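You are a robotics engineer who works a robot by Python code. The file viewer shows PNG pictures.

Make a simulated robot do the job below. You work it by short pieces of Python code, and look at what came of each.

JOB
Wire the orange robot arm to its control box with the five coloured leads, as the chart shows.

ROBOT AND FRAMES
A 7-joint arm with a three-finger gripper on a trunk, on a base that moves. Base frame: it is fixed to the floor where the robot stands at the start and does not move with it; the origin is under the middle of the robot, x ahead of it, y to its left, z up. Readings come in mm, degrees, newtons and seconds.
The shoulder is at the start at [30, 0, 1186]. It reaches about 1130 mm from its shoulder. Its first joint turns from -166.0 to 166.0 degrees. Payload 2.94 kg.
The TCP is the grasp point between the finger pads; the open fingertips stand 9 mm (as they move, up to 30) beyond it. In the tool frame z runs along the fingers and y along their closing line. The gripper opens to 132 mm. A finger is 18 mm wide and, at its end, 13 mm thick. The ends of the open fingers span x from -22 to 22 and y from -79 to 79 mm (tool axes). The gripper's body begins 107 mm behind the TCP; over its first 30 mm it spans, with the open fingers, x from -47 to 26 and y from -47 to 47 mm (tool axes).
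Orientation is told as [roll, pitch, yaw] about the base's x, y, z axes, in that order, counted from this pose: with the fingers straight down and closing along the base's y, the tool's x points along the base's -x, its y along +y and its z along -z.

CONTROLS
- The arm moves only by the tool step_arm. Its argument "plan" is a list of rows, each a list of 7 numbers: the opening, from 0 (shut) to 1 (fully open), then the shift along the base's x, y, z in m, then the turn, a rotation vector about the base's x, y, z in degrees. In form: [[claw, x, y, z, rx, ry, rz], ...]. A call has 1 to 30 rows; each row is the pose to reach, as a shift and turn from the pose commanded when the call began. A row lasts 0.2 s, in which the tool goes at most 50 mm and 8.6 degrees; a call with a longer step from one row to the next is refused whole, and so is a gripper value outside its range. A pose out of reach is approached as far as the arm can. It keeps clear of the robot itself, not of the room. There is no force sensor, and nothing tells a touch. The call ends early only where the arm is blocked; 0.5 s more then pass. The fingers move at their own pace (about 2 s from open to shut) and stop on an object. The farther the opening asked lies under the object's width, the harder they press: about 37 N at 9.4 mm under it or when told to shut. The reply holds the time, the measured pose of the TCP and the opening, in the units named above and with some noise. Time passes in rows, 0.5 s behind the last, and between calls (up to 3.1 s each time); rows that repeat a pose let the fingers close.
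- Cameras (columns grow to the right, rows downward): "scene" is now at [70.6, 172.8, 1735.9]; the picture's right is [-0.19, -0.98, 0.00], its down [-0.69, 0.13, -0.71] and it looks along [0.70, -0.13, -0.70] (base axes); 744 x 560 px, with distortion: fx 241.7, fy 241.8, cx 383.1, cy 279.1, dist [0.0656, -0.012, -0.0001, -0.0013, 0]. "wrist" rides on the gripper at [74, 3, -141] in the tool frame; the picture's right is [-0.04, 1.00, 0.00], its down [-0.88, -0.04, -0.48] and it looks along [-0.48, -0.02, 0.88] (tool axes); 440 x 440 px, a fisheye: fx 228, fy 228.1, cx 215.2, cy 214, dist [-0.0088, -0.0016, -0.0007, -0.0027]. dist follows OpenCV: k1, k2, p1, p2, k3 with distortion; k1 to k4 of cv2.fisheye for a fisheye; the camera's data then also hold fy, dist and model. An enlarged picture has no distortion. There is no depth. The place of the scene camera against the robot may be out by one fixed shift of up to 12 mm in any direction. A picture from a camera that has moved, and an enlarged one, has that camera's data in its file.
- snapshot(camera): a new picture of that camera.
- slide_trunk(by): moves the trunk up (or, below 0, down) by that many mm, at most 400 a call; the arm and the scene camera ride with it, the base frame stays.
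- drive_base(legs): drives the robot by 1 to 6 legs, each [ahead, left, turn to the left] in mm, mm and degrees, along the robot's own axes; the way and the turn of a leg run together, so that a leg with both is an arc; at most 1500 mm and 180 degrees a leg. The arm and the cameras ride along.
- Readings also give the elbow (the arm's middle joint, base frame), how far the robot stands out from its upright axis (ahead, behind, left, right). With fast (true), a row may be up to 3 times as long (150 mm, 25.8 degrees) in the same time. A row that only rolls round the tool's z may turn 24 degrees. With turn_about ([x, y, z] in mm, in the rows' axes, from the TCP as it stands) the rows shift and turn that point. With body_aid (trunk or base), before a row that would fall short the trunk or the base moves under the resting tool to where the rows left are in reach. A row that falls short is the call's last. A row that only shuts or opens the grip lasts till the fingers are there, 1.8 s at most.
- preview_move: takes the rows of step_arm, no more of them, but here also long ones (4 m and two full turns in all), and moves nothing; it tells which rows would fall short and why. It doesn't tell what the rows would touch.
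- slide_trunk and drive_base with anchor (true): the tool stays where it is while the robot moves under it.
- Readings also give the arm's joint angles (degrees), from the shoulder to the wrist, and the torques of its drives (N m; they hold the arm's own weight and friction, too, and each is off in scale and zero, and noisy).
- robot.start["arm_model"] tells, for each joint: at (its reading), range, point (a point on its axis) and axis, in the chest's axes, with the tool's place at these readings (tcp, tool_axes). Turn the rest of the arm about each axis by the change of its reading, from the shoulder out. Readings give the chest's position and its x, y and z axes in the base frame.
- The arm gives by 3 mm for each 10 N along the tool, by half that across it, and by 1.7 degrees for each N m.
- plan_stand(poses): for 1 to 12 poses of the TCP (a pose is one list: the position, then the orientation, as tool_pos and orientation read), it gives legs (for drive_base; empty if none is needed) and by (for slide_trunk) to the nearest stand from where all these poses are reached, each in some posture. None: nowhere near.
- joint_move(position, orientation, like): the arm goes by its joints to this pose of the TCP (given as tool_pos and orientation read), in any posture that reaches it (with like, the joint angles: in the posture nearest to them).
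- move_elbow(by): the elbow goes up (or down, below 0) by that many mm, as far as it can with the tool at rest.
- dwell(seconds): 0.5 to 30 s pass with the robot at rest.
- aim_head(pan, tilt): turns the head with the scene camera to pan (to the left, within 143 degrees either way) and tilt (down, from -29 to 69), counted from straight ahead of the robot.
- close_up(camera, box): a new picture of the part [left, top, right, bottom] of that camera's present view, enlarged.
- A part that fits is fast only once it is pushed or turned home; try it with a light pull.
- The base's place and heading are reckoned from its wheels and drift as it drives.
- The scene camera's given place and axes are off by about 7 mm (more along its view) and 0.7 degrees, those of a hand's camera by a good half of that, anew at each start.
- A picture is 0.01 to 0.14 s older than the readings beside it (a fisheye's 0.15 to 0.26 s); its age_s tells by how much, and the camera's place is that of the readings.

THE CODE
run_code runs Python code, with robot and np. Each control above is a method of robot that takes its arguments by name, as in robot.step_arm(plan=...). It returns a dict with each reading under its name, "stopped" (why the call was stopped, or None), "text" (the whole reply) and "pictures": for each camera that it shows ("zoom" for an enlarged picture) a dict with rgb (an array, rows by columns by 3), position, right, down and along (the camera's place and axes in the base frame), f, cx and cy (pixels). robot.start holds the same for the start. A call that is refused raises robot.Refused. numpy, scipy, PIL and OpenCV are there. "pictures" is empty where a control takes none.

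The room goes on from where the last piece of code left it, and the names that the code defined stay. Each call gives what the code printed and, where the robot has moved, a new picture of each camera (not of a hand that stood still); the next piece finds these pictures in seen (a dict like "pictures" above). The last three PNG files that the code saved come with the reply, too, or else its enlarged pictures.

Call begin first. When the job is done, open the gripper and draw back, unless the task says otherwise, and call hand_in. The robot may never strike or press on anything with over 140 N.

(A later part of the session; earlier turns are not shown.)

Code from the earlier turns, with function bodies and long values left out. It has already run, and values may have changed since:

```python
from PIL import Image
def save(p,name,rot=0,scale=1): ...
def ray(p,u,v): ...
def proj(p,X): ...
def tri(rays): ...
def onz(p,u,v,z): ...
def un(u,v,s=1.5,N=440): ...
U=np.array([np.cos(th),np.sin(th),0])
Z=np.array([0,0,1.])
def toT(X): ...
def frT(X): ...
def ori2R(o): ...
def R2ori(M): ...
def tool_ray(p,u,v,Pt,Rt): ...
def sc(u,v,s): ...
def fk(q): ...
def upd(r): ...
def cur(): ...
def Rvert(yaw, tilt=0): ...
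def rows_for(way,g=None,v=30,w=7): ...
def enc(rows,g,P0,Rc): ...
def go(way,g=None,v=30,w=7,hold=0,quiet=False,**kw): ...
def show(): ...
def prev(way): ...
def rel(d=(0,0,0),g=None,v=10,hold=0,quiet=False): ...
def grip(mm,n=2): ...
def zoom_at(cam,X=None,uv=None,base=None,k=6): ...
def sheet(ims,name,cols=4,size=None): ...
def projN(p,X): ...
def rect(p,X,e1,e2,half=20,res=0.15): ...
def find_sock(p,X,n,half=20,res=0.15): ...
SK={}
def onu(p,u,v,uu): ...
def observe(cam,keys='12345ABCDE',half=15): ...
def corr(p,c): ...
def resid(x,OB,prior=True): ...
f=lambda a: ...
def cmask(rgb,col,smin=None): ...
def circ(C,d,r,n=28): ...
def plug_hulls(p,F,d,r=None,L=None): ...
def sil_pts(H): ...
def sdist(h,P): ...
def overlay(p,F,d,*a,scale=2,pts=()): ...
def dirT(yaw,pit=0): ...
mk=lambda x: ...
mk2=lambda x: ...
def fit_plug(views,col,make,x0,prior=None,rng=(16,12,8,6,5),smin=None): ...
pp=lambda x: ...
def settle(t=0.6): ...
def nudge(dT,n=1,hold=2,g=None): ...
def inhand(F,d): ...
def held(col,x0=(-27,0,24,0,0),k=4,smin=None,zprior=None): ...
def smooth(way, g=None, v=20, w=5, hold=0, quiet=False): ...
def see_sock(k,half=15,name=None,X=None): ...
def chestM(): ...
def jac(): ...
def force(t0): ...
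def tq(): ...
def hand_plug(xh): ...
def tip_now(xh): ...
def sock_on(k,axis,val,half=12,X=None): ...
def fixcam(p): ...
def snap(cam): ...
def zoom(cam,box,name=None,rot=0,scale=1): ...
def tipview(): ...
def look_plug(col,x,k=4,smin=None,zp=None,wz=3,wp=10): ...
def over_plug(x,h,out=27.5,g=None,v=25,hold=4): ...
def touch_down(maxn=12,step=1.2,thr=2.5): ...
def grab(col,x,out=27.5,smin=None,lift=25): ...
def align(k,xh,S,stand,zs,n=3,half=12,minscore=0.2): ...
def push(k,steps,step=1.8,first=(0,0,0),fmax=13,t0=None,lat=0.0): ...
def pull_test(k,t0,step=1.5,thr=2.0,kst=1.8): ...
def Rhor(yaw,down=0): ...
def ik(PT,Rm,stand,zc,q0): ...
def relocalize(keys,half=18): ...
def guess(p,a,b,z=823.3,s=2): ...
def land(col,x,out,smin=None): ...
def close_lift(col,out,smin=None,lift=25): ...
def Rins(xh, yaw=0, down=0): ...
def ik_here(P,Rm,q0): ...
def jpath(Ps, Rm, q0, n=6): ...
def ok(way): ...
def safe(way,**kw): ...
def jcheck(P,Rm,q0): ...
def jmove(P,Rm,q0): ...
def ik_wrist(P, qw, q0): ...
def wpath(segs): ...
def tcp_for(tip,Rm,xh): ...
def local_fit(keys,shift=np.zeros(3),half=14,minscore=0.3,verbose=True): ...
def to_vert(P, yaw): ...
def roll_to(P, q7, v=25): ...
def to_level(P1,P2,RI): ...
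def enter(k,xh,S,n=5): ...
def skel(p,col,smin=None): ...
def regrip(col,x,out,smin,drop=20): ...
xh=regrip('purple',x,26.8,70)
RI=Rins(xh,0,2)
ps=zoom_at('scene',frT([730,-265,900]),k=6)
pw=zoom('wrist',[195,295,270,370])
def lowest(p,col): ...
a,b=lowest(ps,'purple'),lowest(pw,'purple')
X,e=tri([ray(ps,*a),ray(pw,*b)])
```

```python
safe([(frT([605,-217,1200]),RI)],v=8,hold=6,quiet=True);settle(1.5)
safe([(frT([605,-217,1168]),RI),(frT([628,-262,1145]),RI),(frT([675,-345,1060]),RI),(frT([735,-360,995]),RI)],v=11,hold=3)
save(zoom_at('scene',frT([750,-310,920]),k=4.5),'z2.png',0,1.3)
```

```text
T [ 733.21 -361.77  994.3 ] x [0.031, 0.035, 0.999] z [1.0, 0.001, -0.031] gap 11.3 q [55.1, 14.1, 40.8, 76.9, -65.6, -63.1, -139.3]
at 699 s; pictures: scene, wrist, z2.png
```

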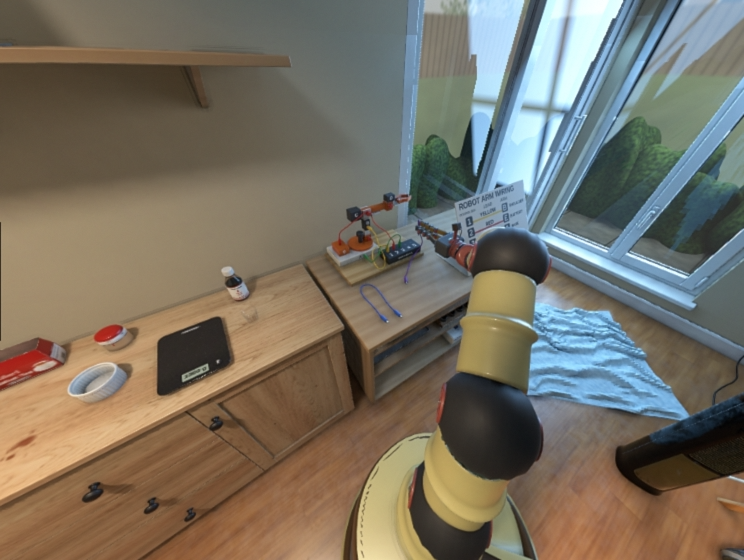

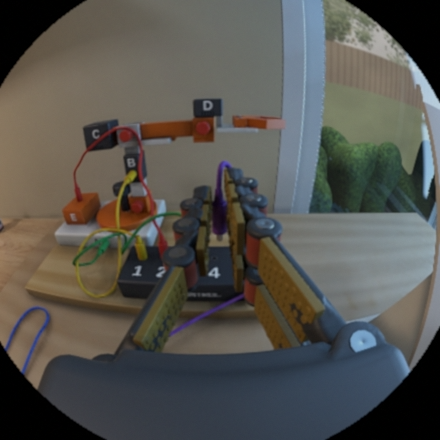

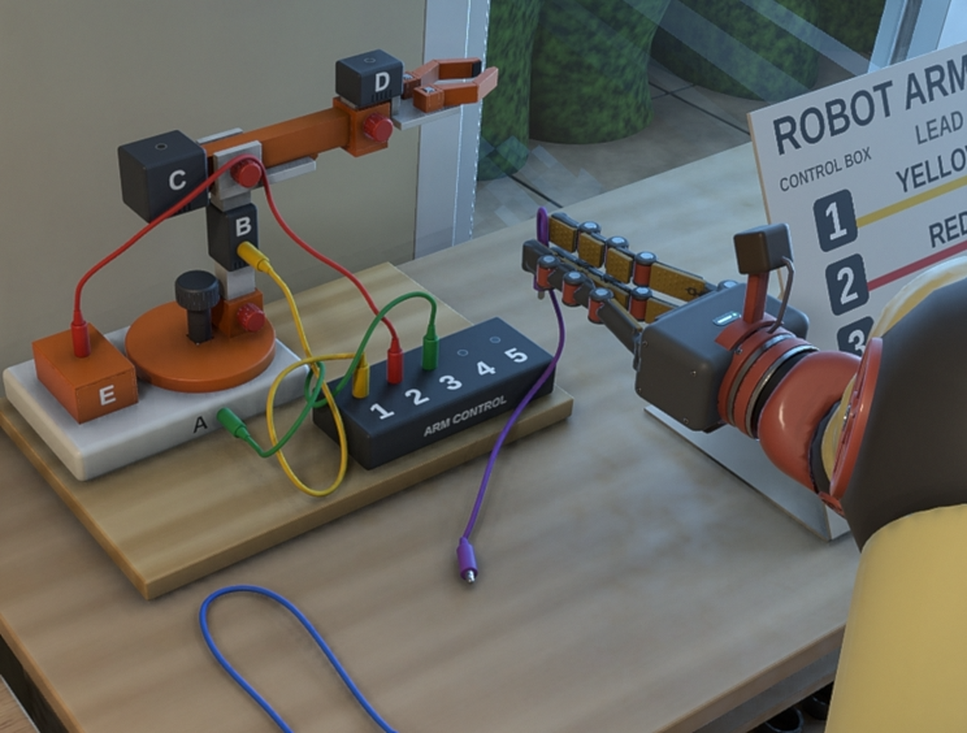

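```python
sh=frT([2.8,-4.4,1.5])
safe([(tcp_for(SK['4']+sh+Z*55,RI,xh),RI),(tcp_for(SK['4']+sh+Z*25,RI,xh),RI)],v=12,hold=5)
sh4,tl=local_fit('45',sh)
xh2,ph,mkh=held('purple',x0=xh,zprior=25,smin=70)
p=zoom_at('wrist',SK['4']+sh+Z*15,k=4)
P,Rm=cur();F,d=hand_plug(xh);overlay(p,P+Rm@F,Rm@d,pts=[SK['4']+sh4]).save('z1.png')
save(zoom_at('scene',frT([780,-320,900]),k=6),'z2.png',0,1.3)
```

```text
T [ 806.01 -355.13  939.5 ] x [0.03, 0.034, 0.999] z [1.0, 0.001, -0.03] gap 11.3 q [49.5, 23.1, 41.0, 69.2, -60.1, -60.2, -143.0]
4 1.02; 5 0.24; shift [ 3.52 -4.33  2.27] rot [0. 0. 0.] sd [3.25 1.69 3.41] res 0.0
held [-29.26  -0.07  25.05  -0.66   0.16] 1.14 [140]
at 703 s; pictures: scene, wrist, z1.png, z2.png
```

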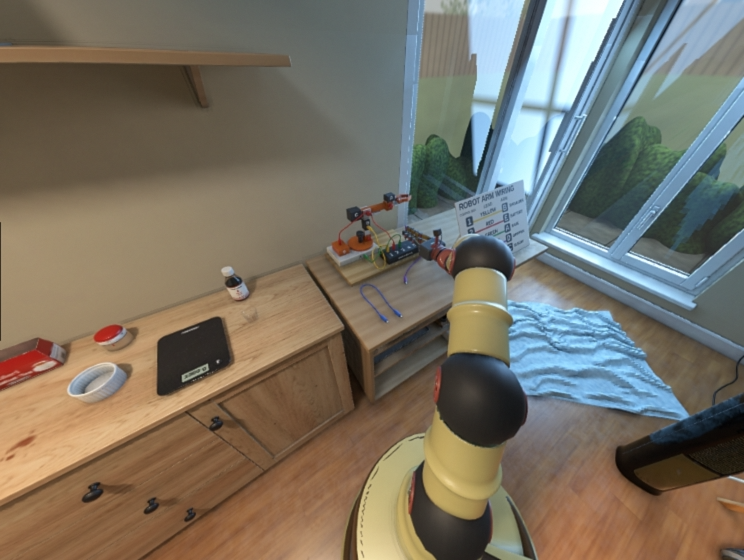

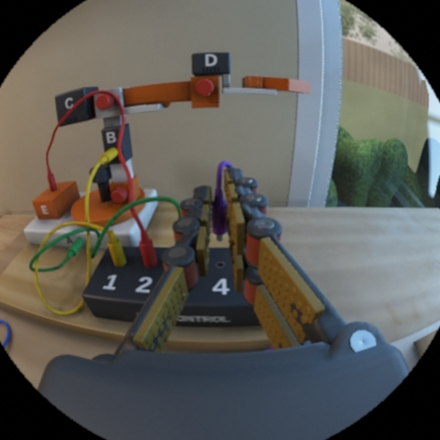

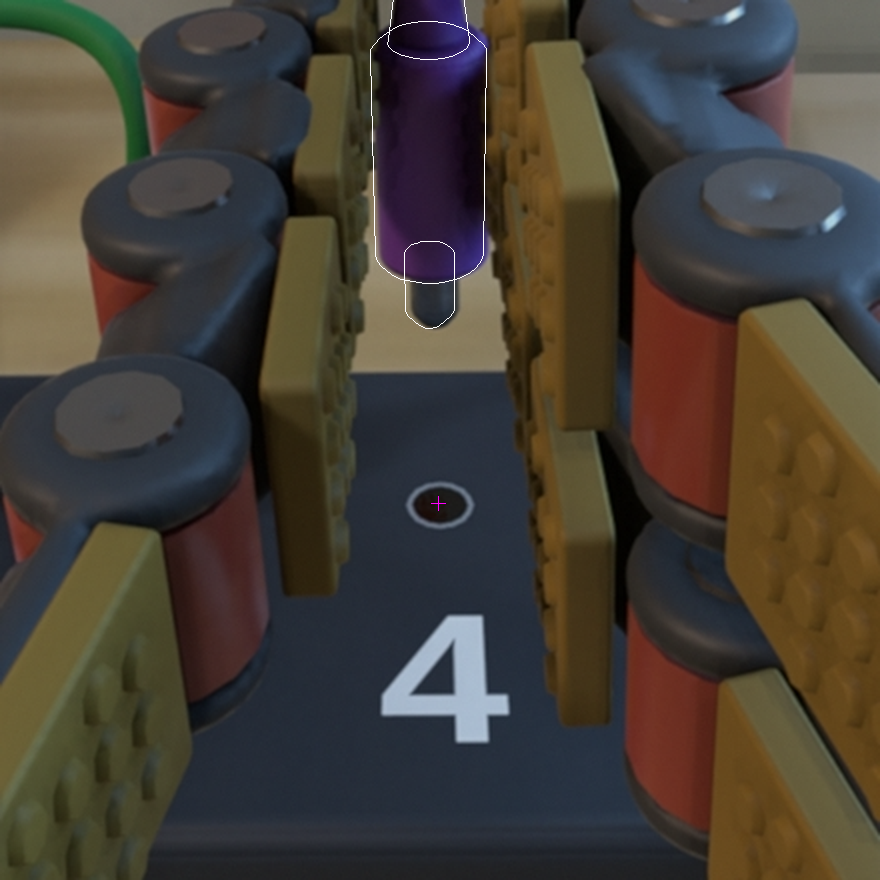

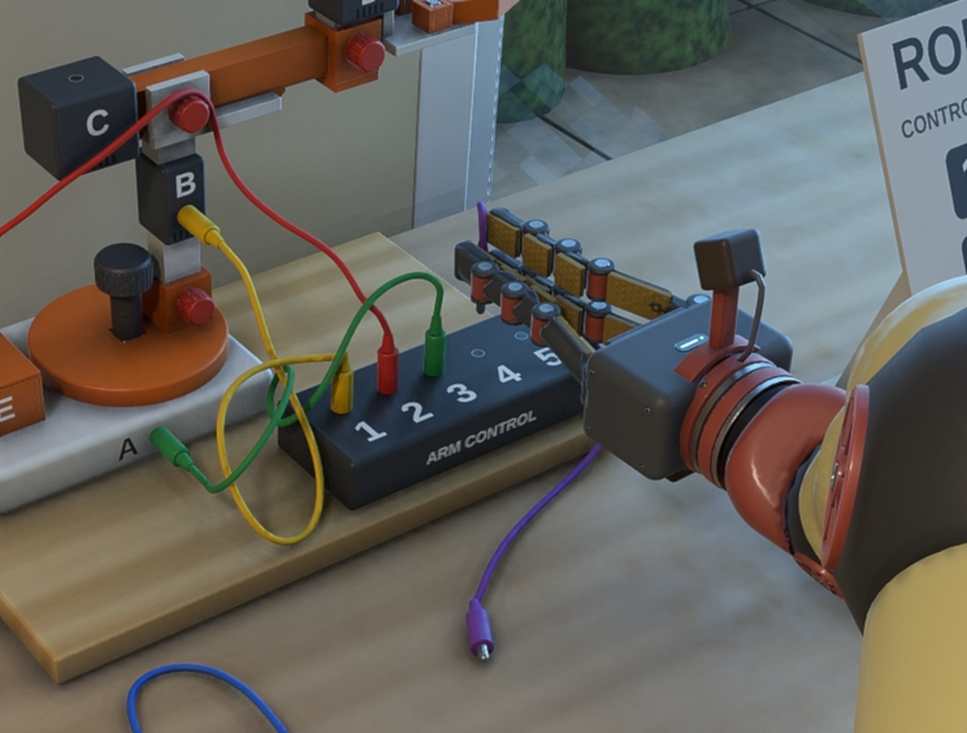

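```python
xh=np.array([-29.2,-0.1,25,-0.7,0])
t0=enter('4',xh,SK['4']+frT([3,-4.4,1.5]))
```

```text
sock [ 828.9  -356.41  873.78] 0.97 tip [ 829.86 -356.19  900.58] move [ -0.96  -0.22 -21.8 ]
[ 827.55 -356.56  873.78] 0.81 [ 1.29 -0.43 -5.26]
0 [ 803.05 -355.33  916.7 ] F [-1.19  0.22 -0.22]
1 [ 802.99 -355.86  915.4 ] F [-0.69  0.1  -0.25]
2 [ 804.38 -355.82  914.3 ] F [-0.13 -0.1  -0.2 ]
3 [ 804.76 -355.12  911.3 ] F [ 0.95 -1.87  0.66]
4 [ 803.47 -356.24  912.  ] F [ 1.16 -0.5   1.65]
at 708 s; pictures: scene, wrist, z1.png
```

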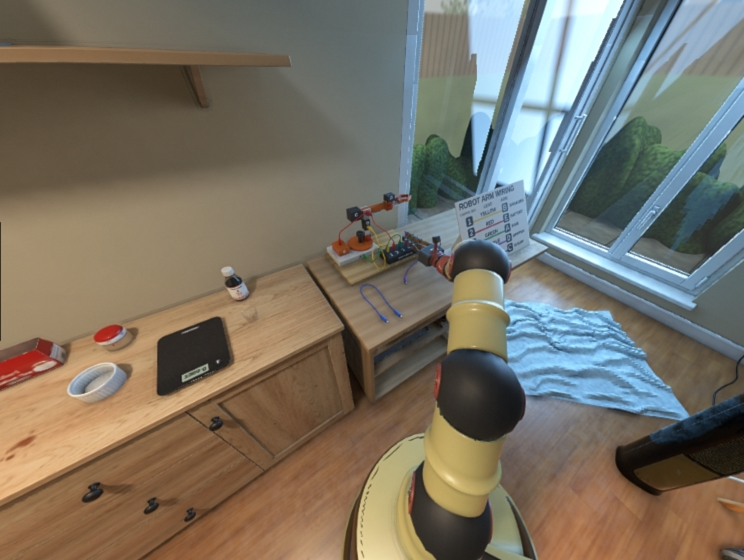

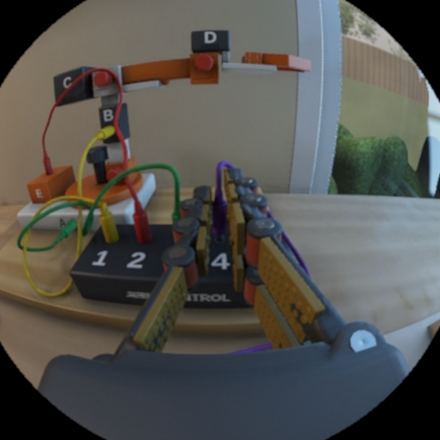

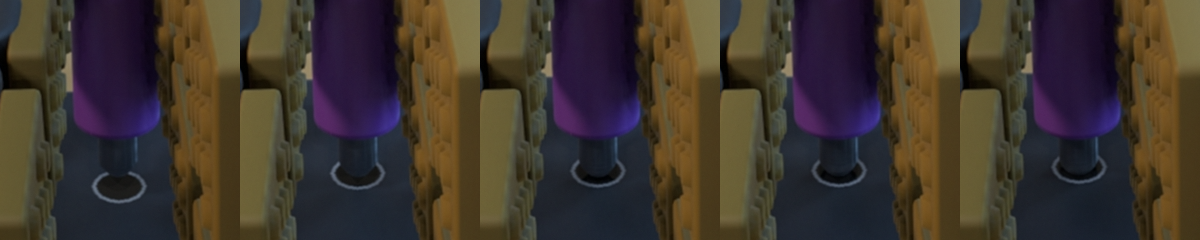

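```python
push('4',13,step=1.6,t0=t0,fmax=13,first=(0.2,-0.3,0))
```

```text
0 [ 805.2  -354.33  910.6 ] F [ 0.96 -0.52  3.32]
1 [ 804.84 -355.39  909.7 ] F [ 1.13 -0.2   4.55]
2 [ 803.96 -355.14  906.9 ] F [-1.42  1.09  6.31]
3 [ 803.82 -355.18  906.5 ] F [0.3  0.54 6.67]
4 [ 803.25 -354.75  907.9 ] F [0.65 0.8  7.87]
5 [ 803.86 -356.34  906.8 ] F [0.12 3.15 9.48]
6 [ 803.74 -354.9   903.1 ] F [1.64 3.64 6.84]
7 [ 803.69 -354.99  902.9 ] F [0.17 4.03 8.79]
8 [ 803.61 -354.94  902.8 ] F [-1.61  3.41 11.76]
9 [ 803.42 -355.07  902.7 ] F [-1.11  4.41 14.52]
at 715 s; pictures: scene, wrist, z1.png
```

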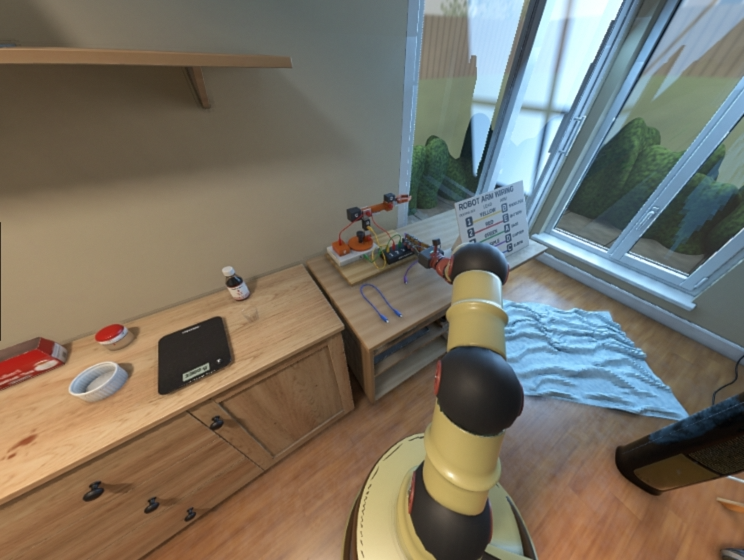

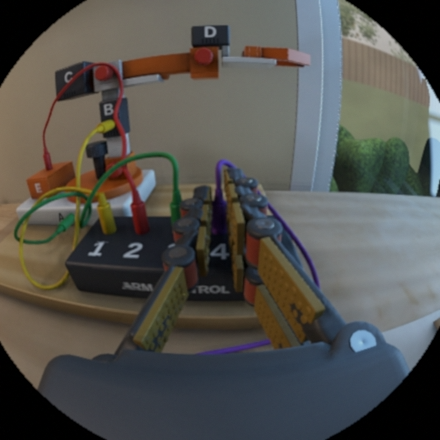

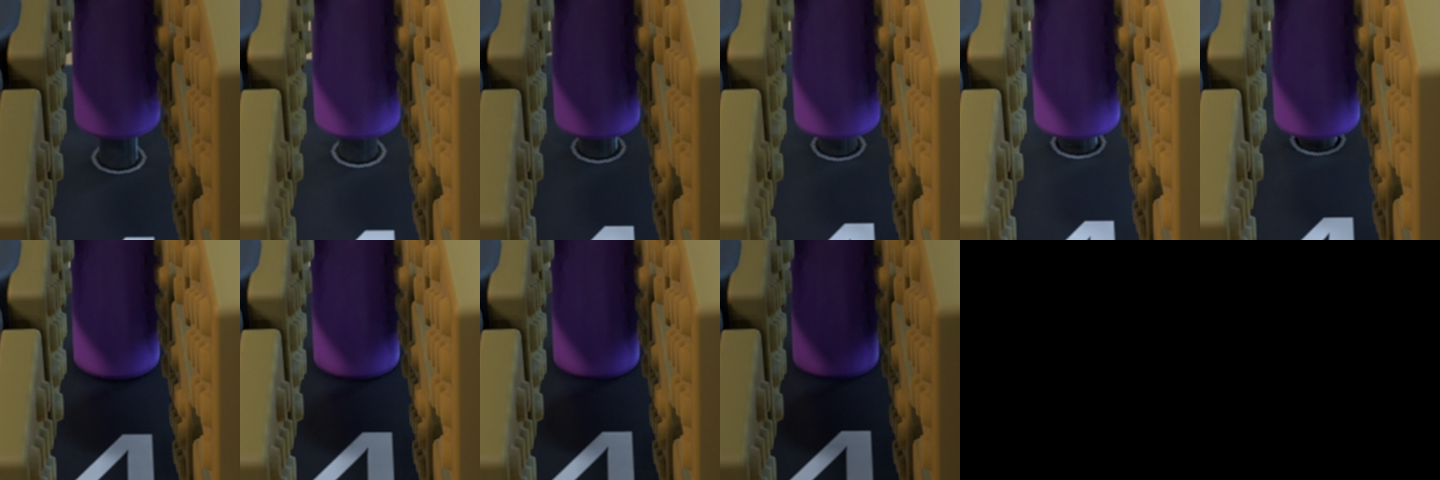

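```python
pull_test('4',t0,step=1.3,thr=1.5,kst=1.4)
grip(18,3)
nudge([-40,0,2],n=4,hold=0);nudge([-50,0,15],n=3,hold=0);nudge([0,20,70],n=3,hold=3)
save(zoom_at('scene',frT([820,-300,930]),k=5),'z2.png',0,1.3)
nudge([0,40,45],n=2,hold=0)
to_vert(frT([680,-260,1030]),110)
go([(frT([690,-280,950]),Rvert(110))],g=45/132,hold=4)
pt=zoom('wrist',[120,70,320,270],'z1.png',0,2)
```

```text
pull 1.6 N, moved 0.5
left [2.44 1.7  2.66] moved 0.4
goal q [  35.   24.   17.   52.   -0.   86. -144.]
T [ 679.8  -260.06 1030.1 ] x [0.344, -0.939, -0.003] z [0.0, 0.004, -1.0] gap 17.5 q [35.3, 26.9, 8.4, 60.8, 0.3, 83.7, -144.6]
T [ 687.79 -281.23  947.9 ] x [0.335, -0.942, 0.005] z [0.0, -0.006, -1.0] gap 44.8 q [36.1, 29.2, 12.1, 63.0, -0.2, 75.2, -144.8]
at 735 s; pictures: scene, wrist, z2.png, z1.png
```

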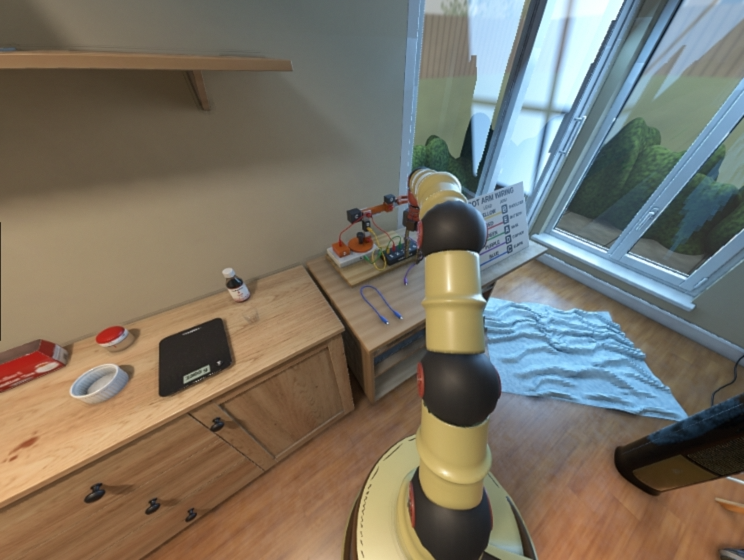

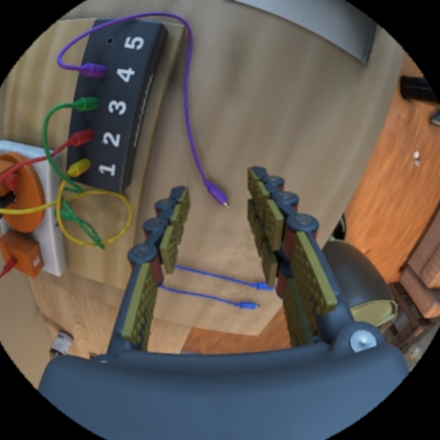

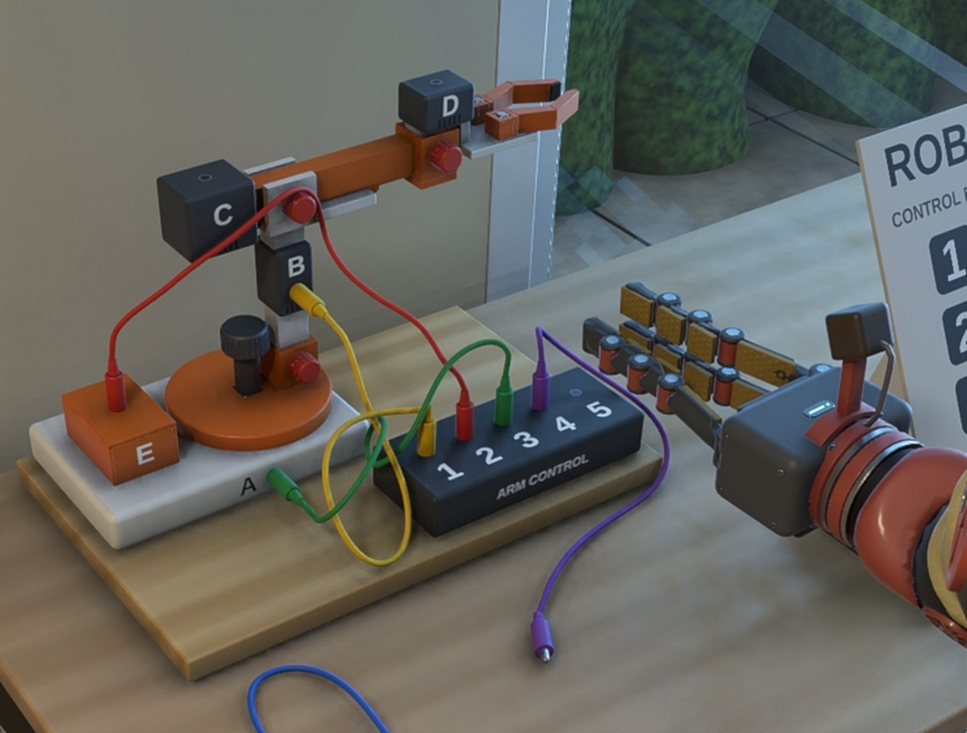

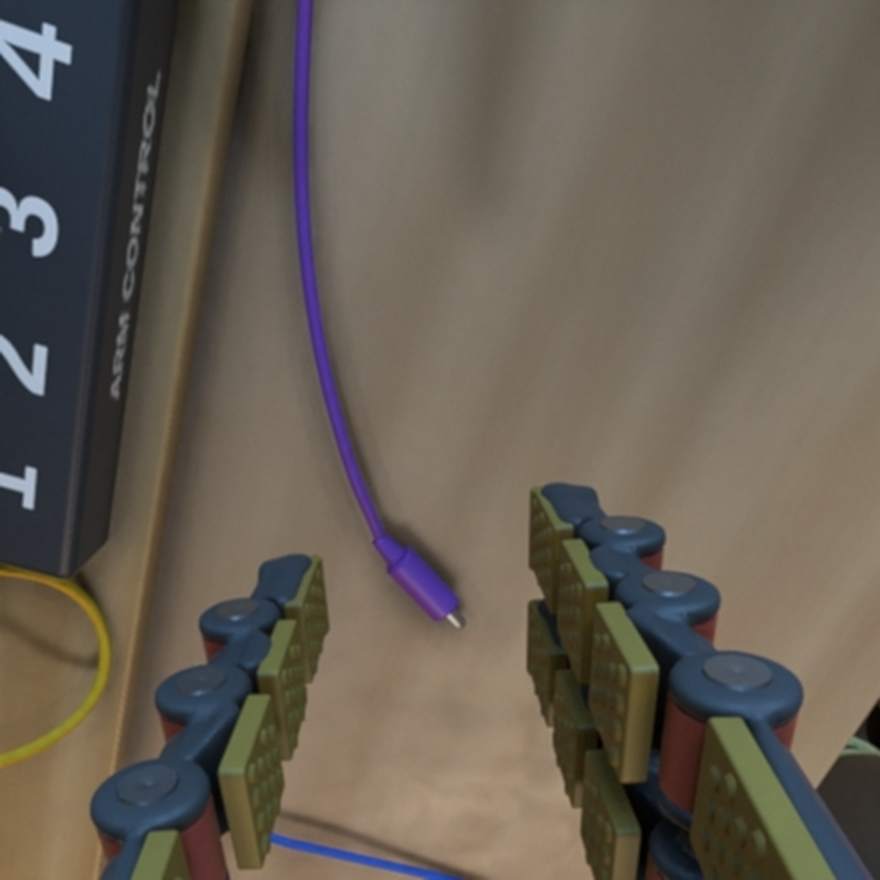

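```python
x=guess(pt,(448,610),(398,558));print(x)
YW=133
mid=frT(x[:3])-dirT(x[3])*17
Pp=mid-dirT(YW)*8;Pp[2]=890
safe([(Pp,Rvert(YW))],g=32/132,hold=4)
x,p=look_plug('purple',x,zp=823.7,wz=20,smin=70)
mid=frT(x[:3])-dirT(x[3])*17;Pp=mid-dirT(YW)*8;Pp[2]=856
go([(Pp,Rvert(YW))],v=12,hold=2)
Fz=touch_down();nudge([0,0,Fz*0.3],hold=1)
p1=zoom_at('wrist',mid,k=4)
r=grip(6,3);print(r['finger_gap'])
grip(22,3)
P,Rm=cur();x=np.array([*toT(P+Rm@np.array([-25,0,24.5])),YW,0])
x,p=look_plug('purple',x,wz=20,smin=70);print(inhand(*mk(x)))
sheet([overlay(p1,None,None),overlay(p,*mk(x))],'z1.png',2,size=660)
```

```text
[ 663.77 -237.31  823.3   148.56    0.  ]
T [ 686.08 -250.51  890.8 ] x [0.685, -0.729, 0.0] z [0.0, 0.0, -1.0] gap 31.5 q [34.2, 26.4, 16.4, 69.5, 0.1, 67.4, -166.6]
plug [ 666.03 -237.4   823.7   148.21   -0.01] 0.35 [171]
T [ 686.29 -251.99  857.4 ] x [0.685, -0.729, 0.0] z [0.0, 0.0, -1.0] gap 31.5 q [34.3, 27.3, 18.1, 70.5, 0.1, 63.8, -166.7]
touch 7 [ 686.14 -252.48  850.  ] 4.1
11.2
plug [ 668.42 -234.82  824.49  130.82   -0.03] 0.51 [205]
(array([-24.7 ,   0.64,  24.55]), array([-1.  , -0.04,  0.  ]))
at 748 s; pictures: scene, wrist, z1.png
```

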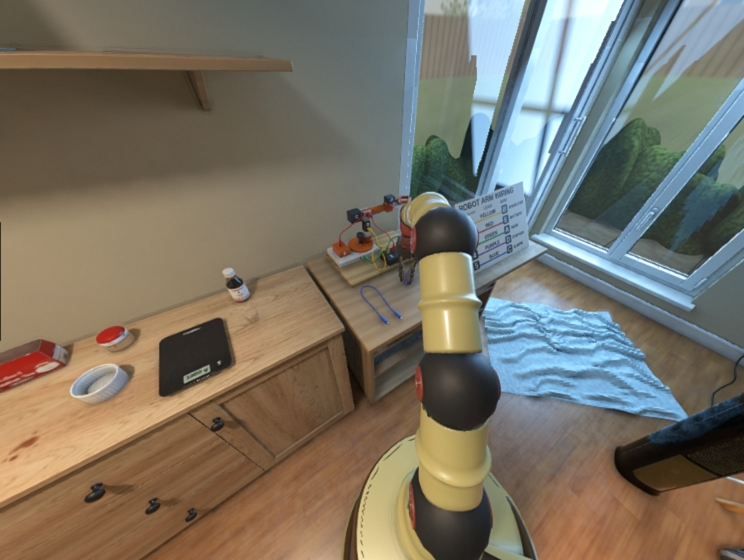

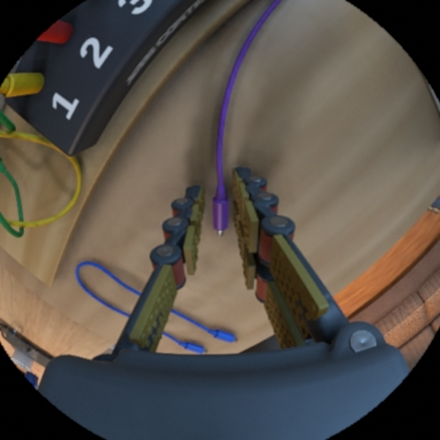

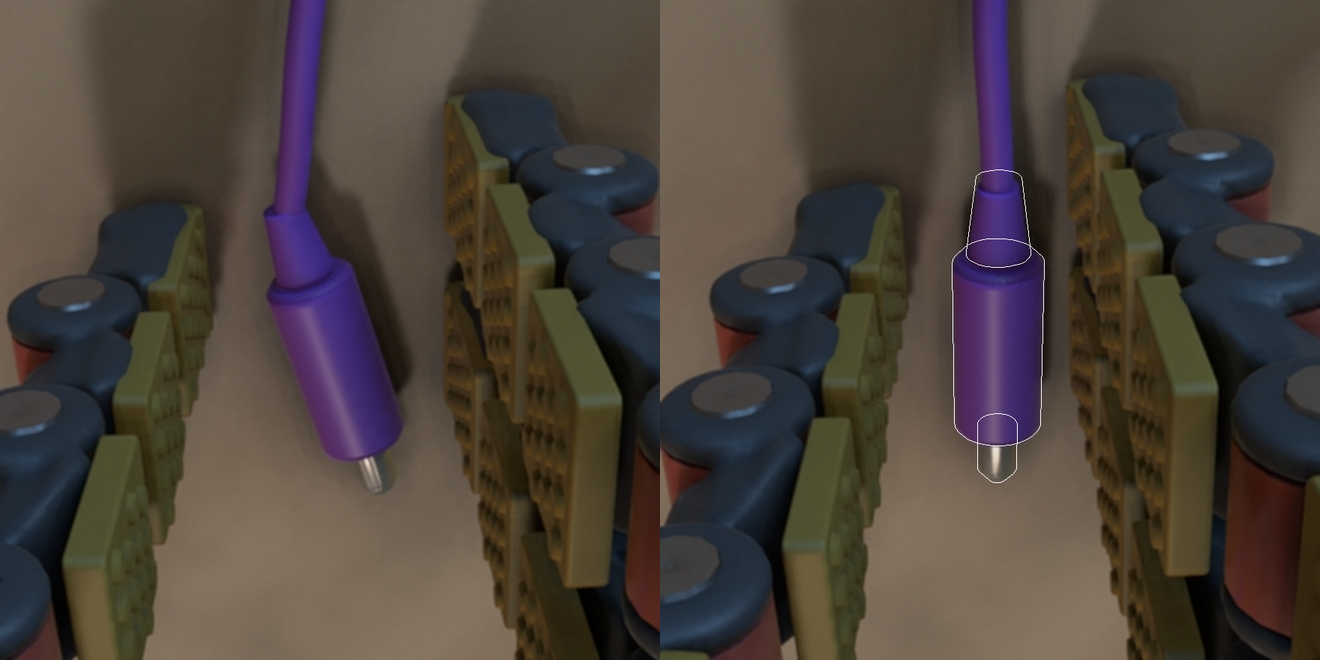

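```python
nudge(toT(Rm@np.array([1.8,0.8,0])),hold=2)
xh=close_lift('purple',27,70)
assert -30<xh[0]<-25
xh[4]=0;RI=Rins(xh,0,2)
smooth([(frT([700,-270,950]),Rvert(125))],v=20,w=6,quiet=True)
roll_to(frT([710,-290,1010]),-150)
to_level(frT([735,-325,1020]),frT([770,-345,1040]),RI)
save(zoom_at('scene',frT([850,-330,990]),k=5),'z2.png',0,1.3)
```

```text
gap 11.0
gap 11.0
held [-28.28  -0.47  25.1   -1.73   0.88] 1.23 [195]
T [ 710.18 -291.15 1011.8 ] x [0.429, -0.903, -0.002] z [0.002, 0.003, -1.0] gap 11.0 q [35.9, 34.7, 6.5, 52.7, 0.3, 85.8, -150.6]
goal q [  51.   19.   27.   83.  -64.  -59. -138.] 1.8587106842063213e-12
T [ 771.48 -344.47 1039.  ] x [0.031, 0.026, 0.999] z [1.0, -0.002, -0.031] gap 11.0 q [51.3, 15.6, 32.9, 79.7, -64.1, -58.8, -136.6]
at 762 s; pictures: scene, wrist, z1.png, z2.png
```

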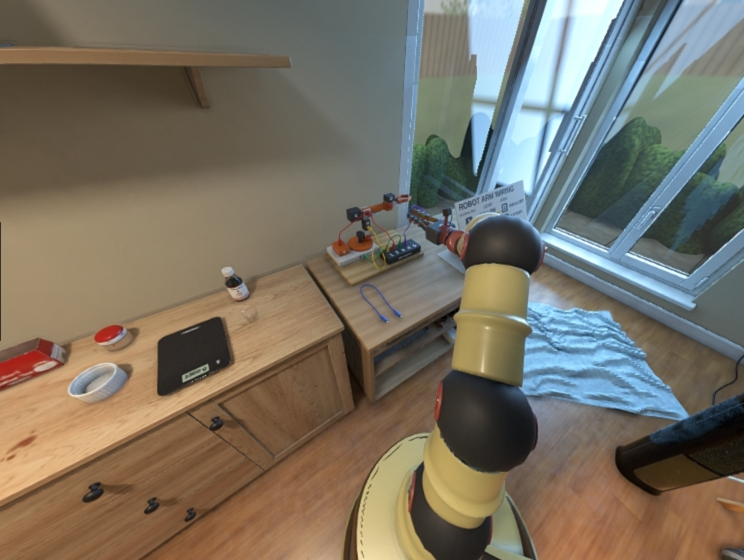

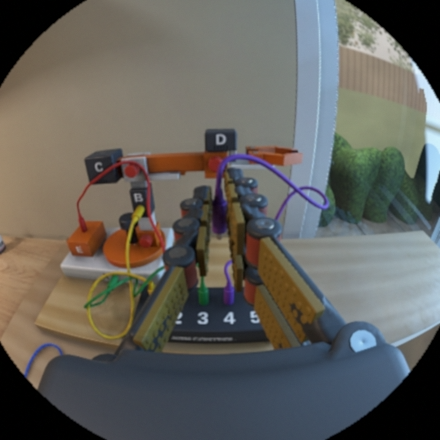

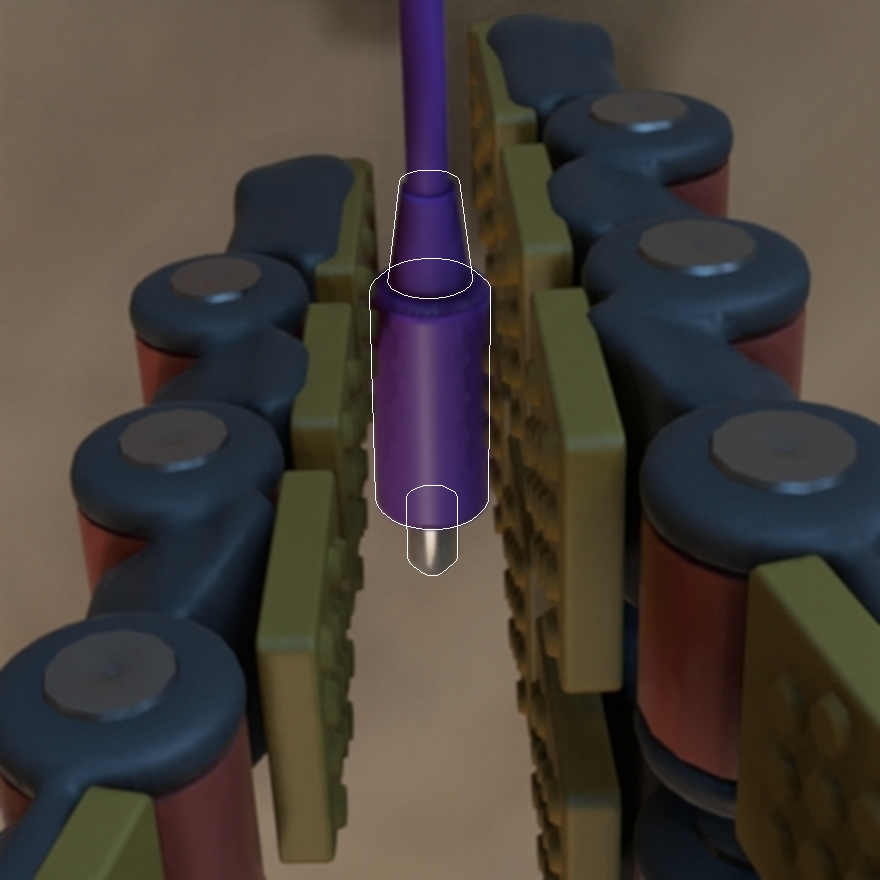

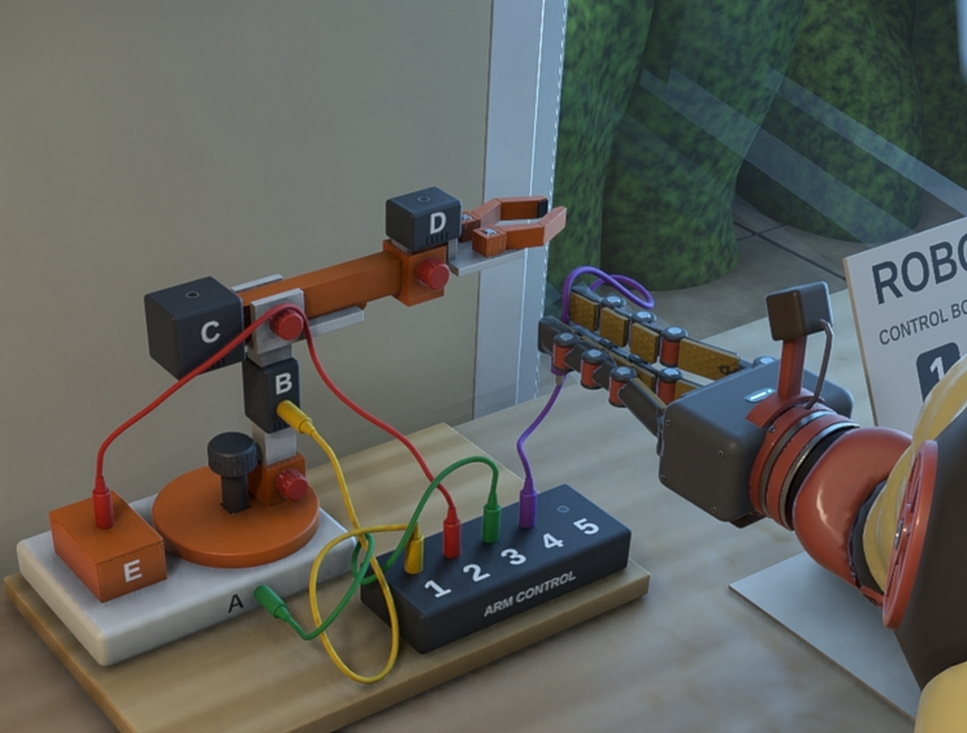

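```python
sh=frT([2.6,-4.4,1.4])
Ph=tcp_for(SK['D']+sh+Z*15,RI,xh);print(toT(Ph))
safe([(frT([810,-350,toT(Ph)[2]]),RI),(Ph-U*55,RI)],v=12,hold=4)
save(zoom_at('scene',frT([880,-350,1020]),k=5.5),'z2.png',0,1.3)
```

```text
[ 924.82 -350.46 1117.01]
T [ 868.34 -349.91 1114.9 ] x [0.038, 0.031, 0.999] z [0.999, -0.001, -0.038] gap 11.0 q [45.2, 23.5, 24.3, 67.0, -68.9, -48.5, -123.9]
at 766 s; pictures: scene, wrist, z2.png
```

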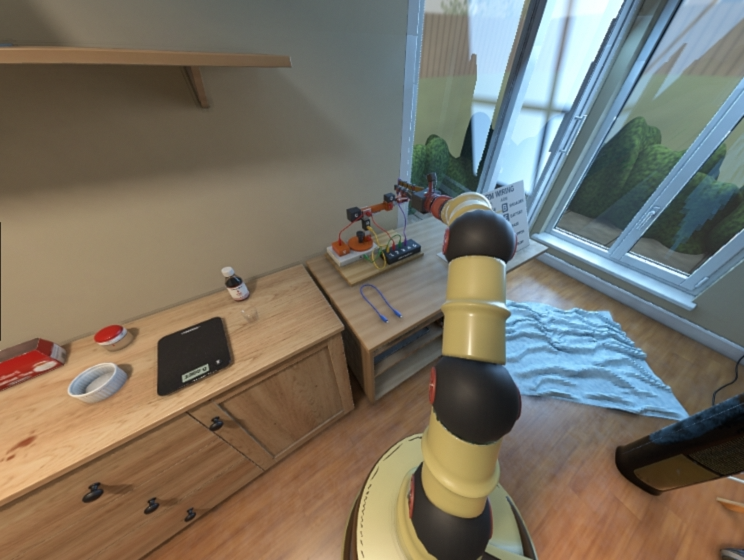

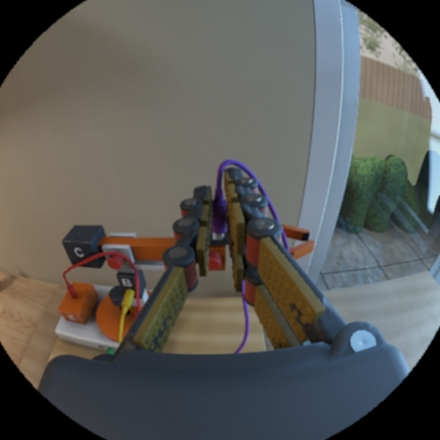

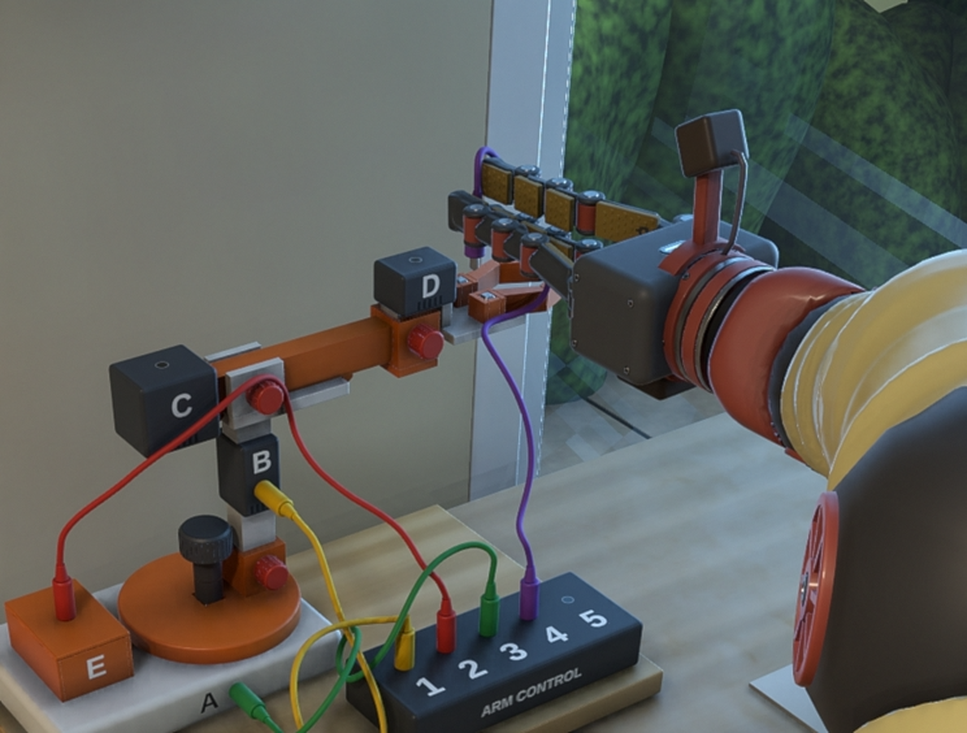

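```python
t00=tq()
safe([(Ph,RI)],v=10,hold=5)
shD,tl=local_fit('DC',sh)
xh2,ph,mkh=held('purple',x0=xh,zprior=25,smin=70)
p=zoom_at('wrist',SK['D']+sh+Z*15,k=4)
P,Rm=cur();F,d=hand_plug(xh2);overlay(p,P+Rm@F,Rm@d,pts=[SK['D']+shD]).save('z1.png')
save(zoom_at('scene',frT([880,-350,1020]),k=5.5),'z2.png',0,1.3)
```

```text
T [ 925.85 -351.17 1118.3 ] x [0.032, 0.034, 0.999] z [0.999, 0.001, -0.033] gap 11.0 q [42.1, 30.9, 20.7, 59.0, -70.1, -44.6, -120.4]
D 0.91; C 0.56; shift [ 3.66 -4.06  1.04] rot [-0.   -0.01 -0.04] sd [1.08 0.63 1.07] res 0.0
held [-28.17  -0.14  25.06  -1.15   1.87] 0.96 [150]
at 769 s; pictures: scene, wrist, z1.png, z2.png
```

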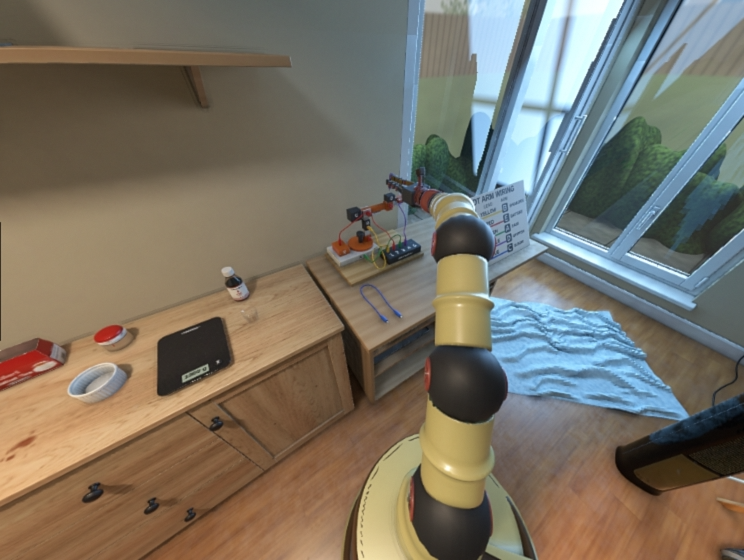

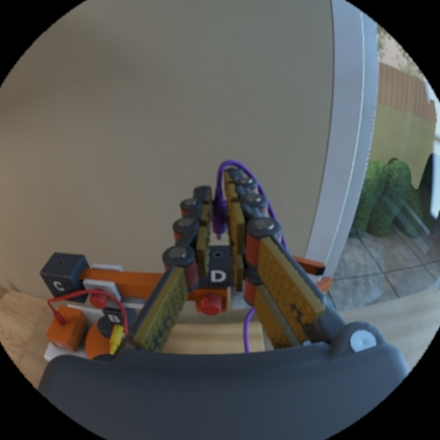

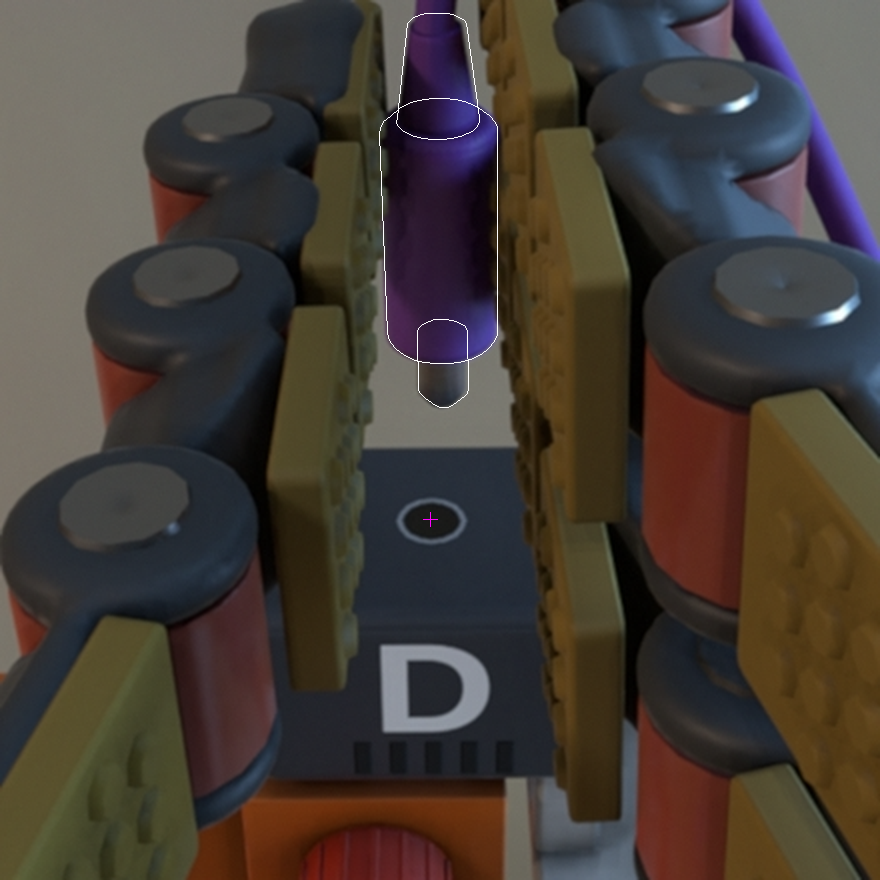

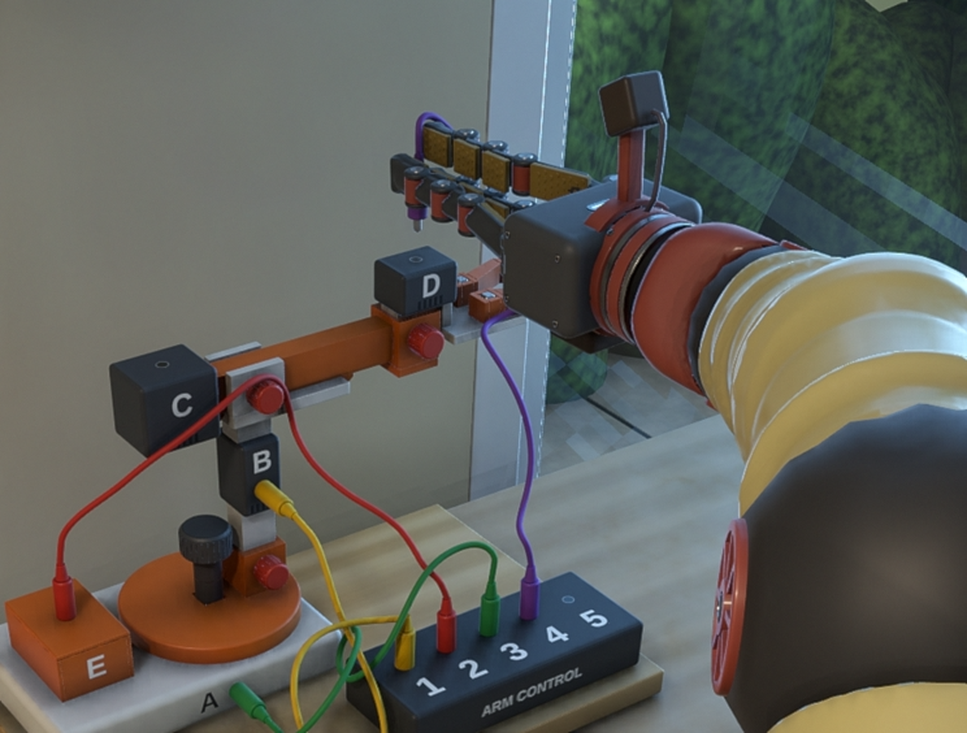

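```python
xh=np.array([-28.1,-0.15,25,-1.2,0])
t0=enter('D',xh,SK['D']+shD)
```

```text
sock [ 949.67 -350.49 1063.53] 0.88 tip [ 949.63 -352.06 1080.42] move [  0.04   1.57 -11.89]
[ 951.47 -350.79 1063.53] 0.87 [ 1.5   0.52 -7.12]
0 [ 925.63 -348.65 1105.  ] F [ 1.68 -0.29  0.21]
1 [ 927.12 -348.22 1103.7 ] F [ 0.36 -0.21 -0.07]
2 [ 927.02 -348.62 1102.3 ] F [ 0.03 -0.32  0.12]
3 [ 925.81 -348.52 1101.7 ] F [-3.77 -0.48  1.3 ]
4 [ 925.65 -349.23 1099.4 ] F [-4.   -1.56  2.58]
at 774 s; pictures: scene, wrist, z1.png
```

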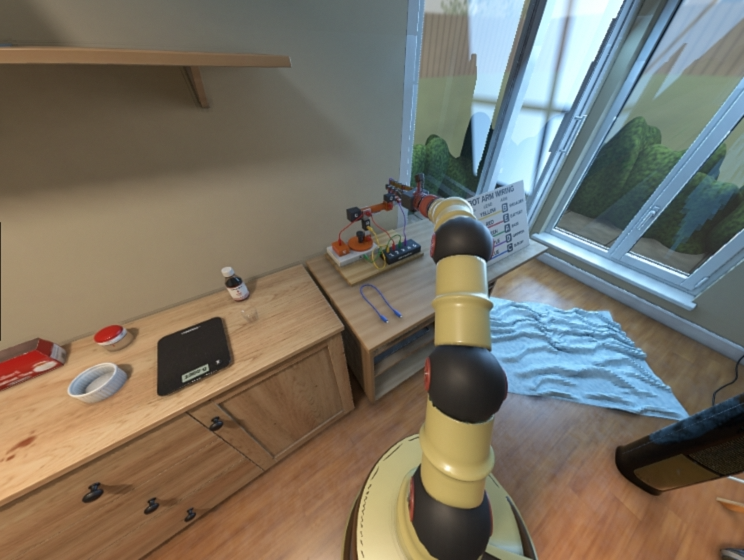

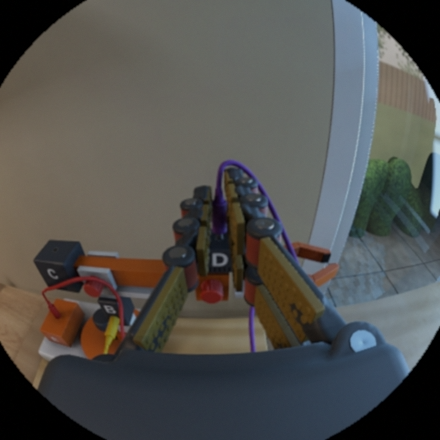

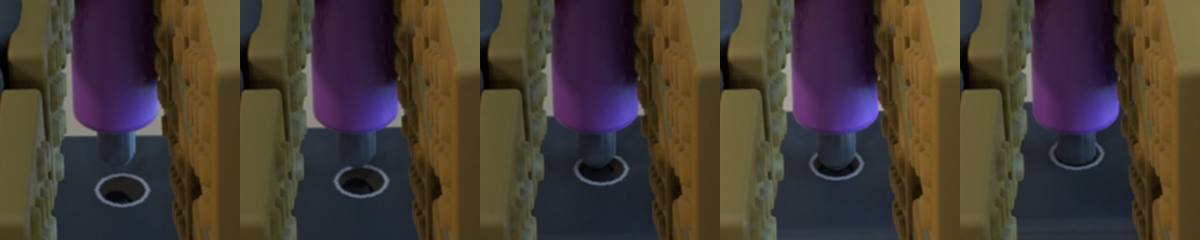

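```python
push('D',12,step=1.5,t0=t0,fmax=11.8,first=(-1.1,-0.7,0))
```

```text
0 [ 925.35 -348.95 1098.5 ] F [-0.45 -1.23  3.95]
1 [ 925.31 -348.82 1098.2 ] F [-1.89 -1.99  4.91]
2 [ 924.92 -348.49 1097.1 ] F [-2.07 -0.99  5.41]
3 [ 926.22 -348.41 1098.  ] F [-0.87 -0.76  6.36]
4 [ 926.17 -348.49 1097.8 ] F [-2.54  0.12  7.48]
5 [ 925.25 -349.13 1095.8 ] F [-1.03 -0.64  8.87]
6 [ 924.76 -349.2  1091.9 ] F [-1.12  0.13  7.39]
7 [ 926.13 -349.61 1091.1 ] F [-2.23  0.5   7.57]
8 [ 925.99 -349.65 1091.  ] F [-4.69  1.37 10.02]
9 [ 925.91 -349.6  1091.  ] F [-3.78  0.88 11.5 ]
10 [ 925.82 -349.55 1090.9 ] F [-4.01  0.52 13.87]
at 782 s; pictures: scene, wrist, z1.png
```

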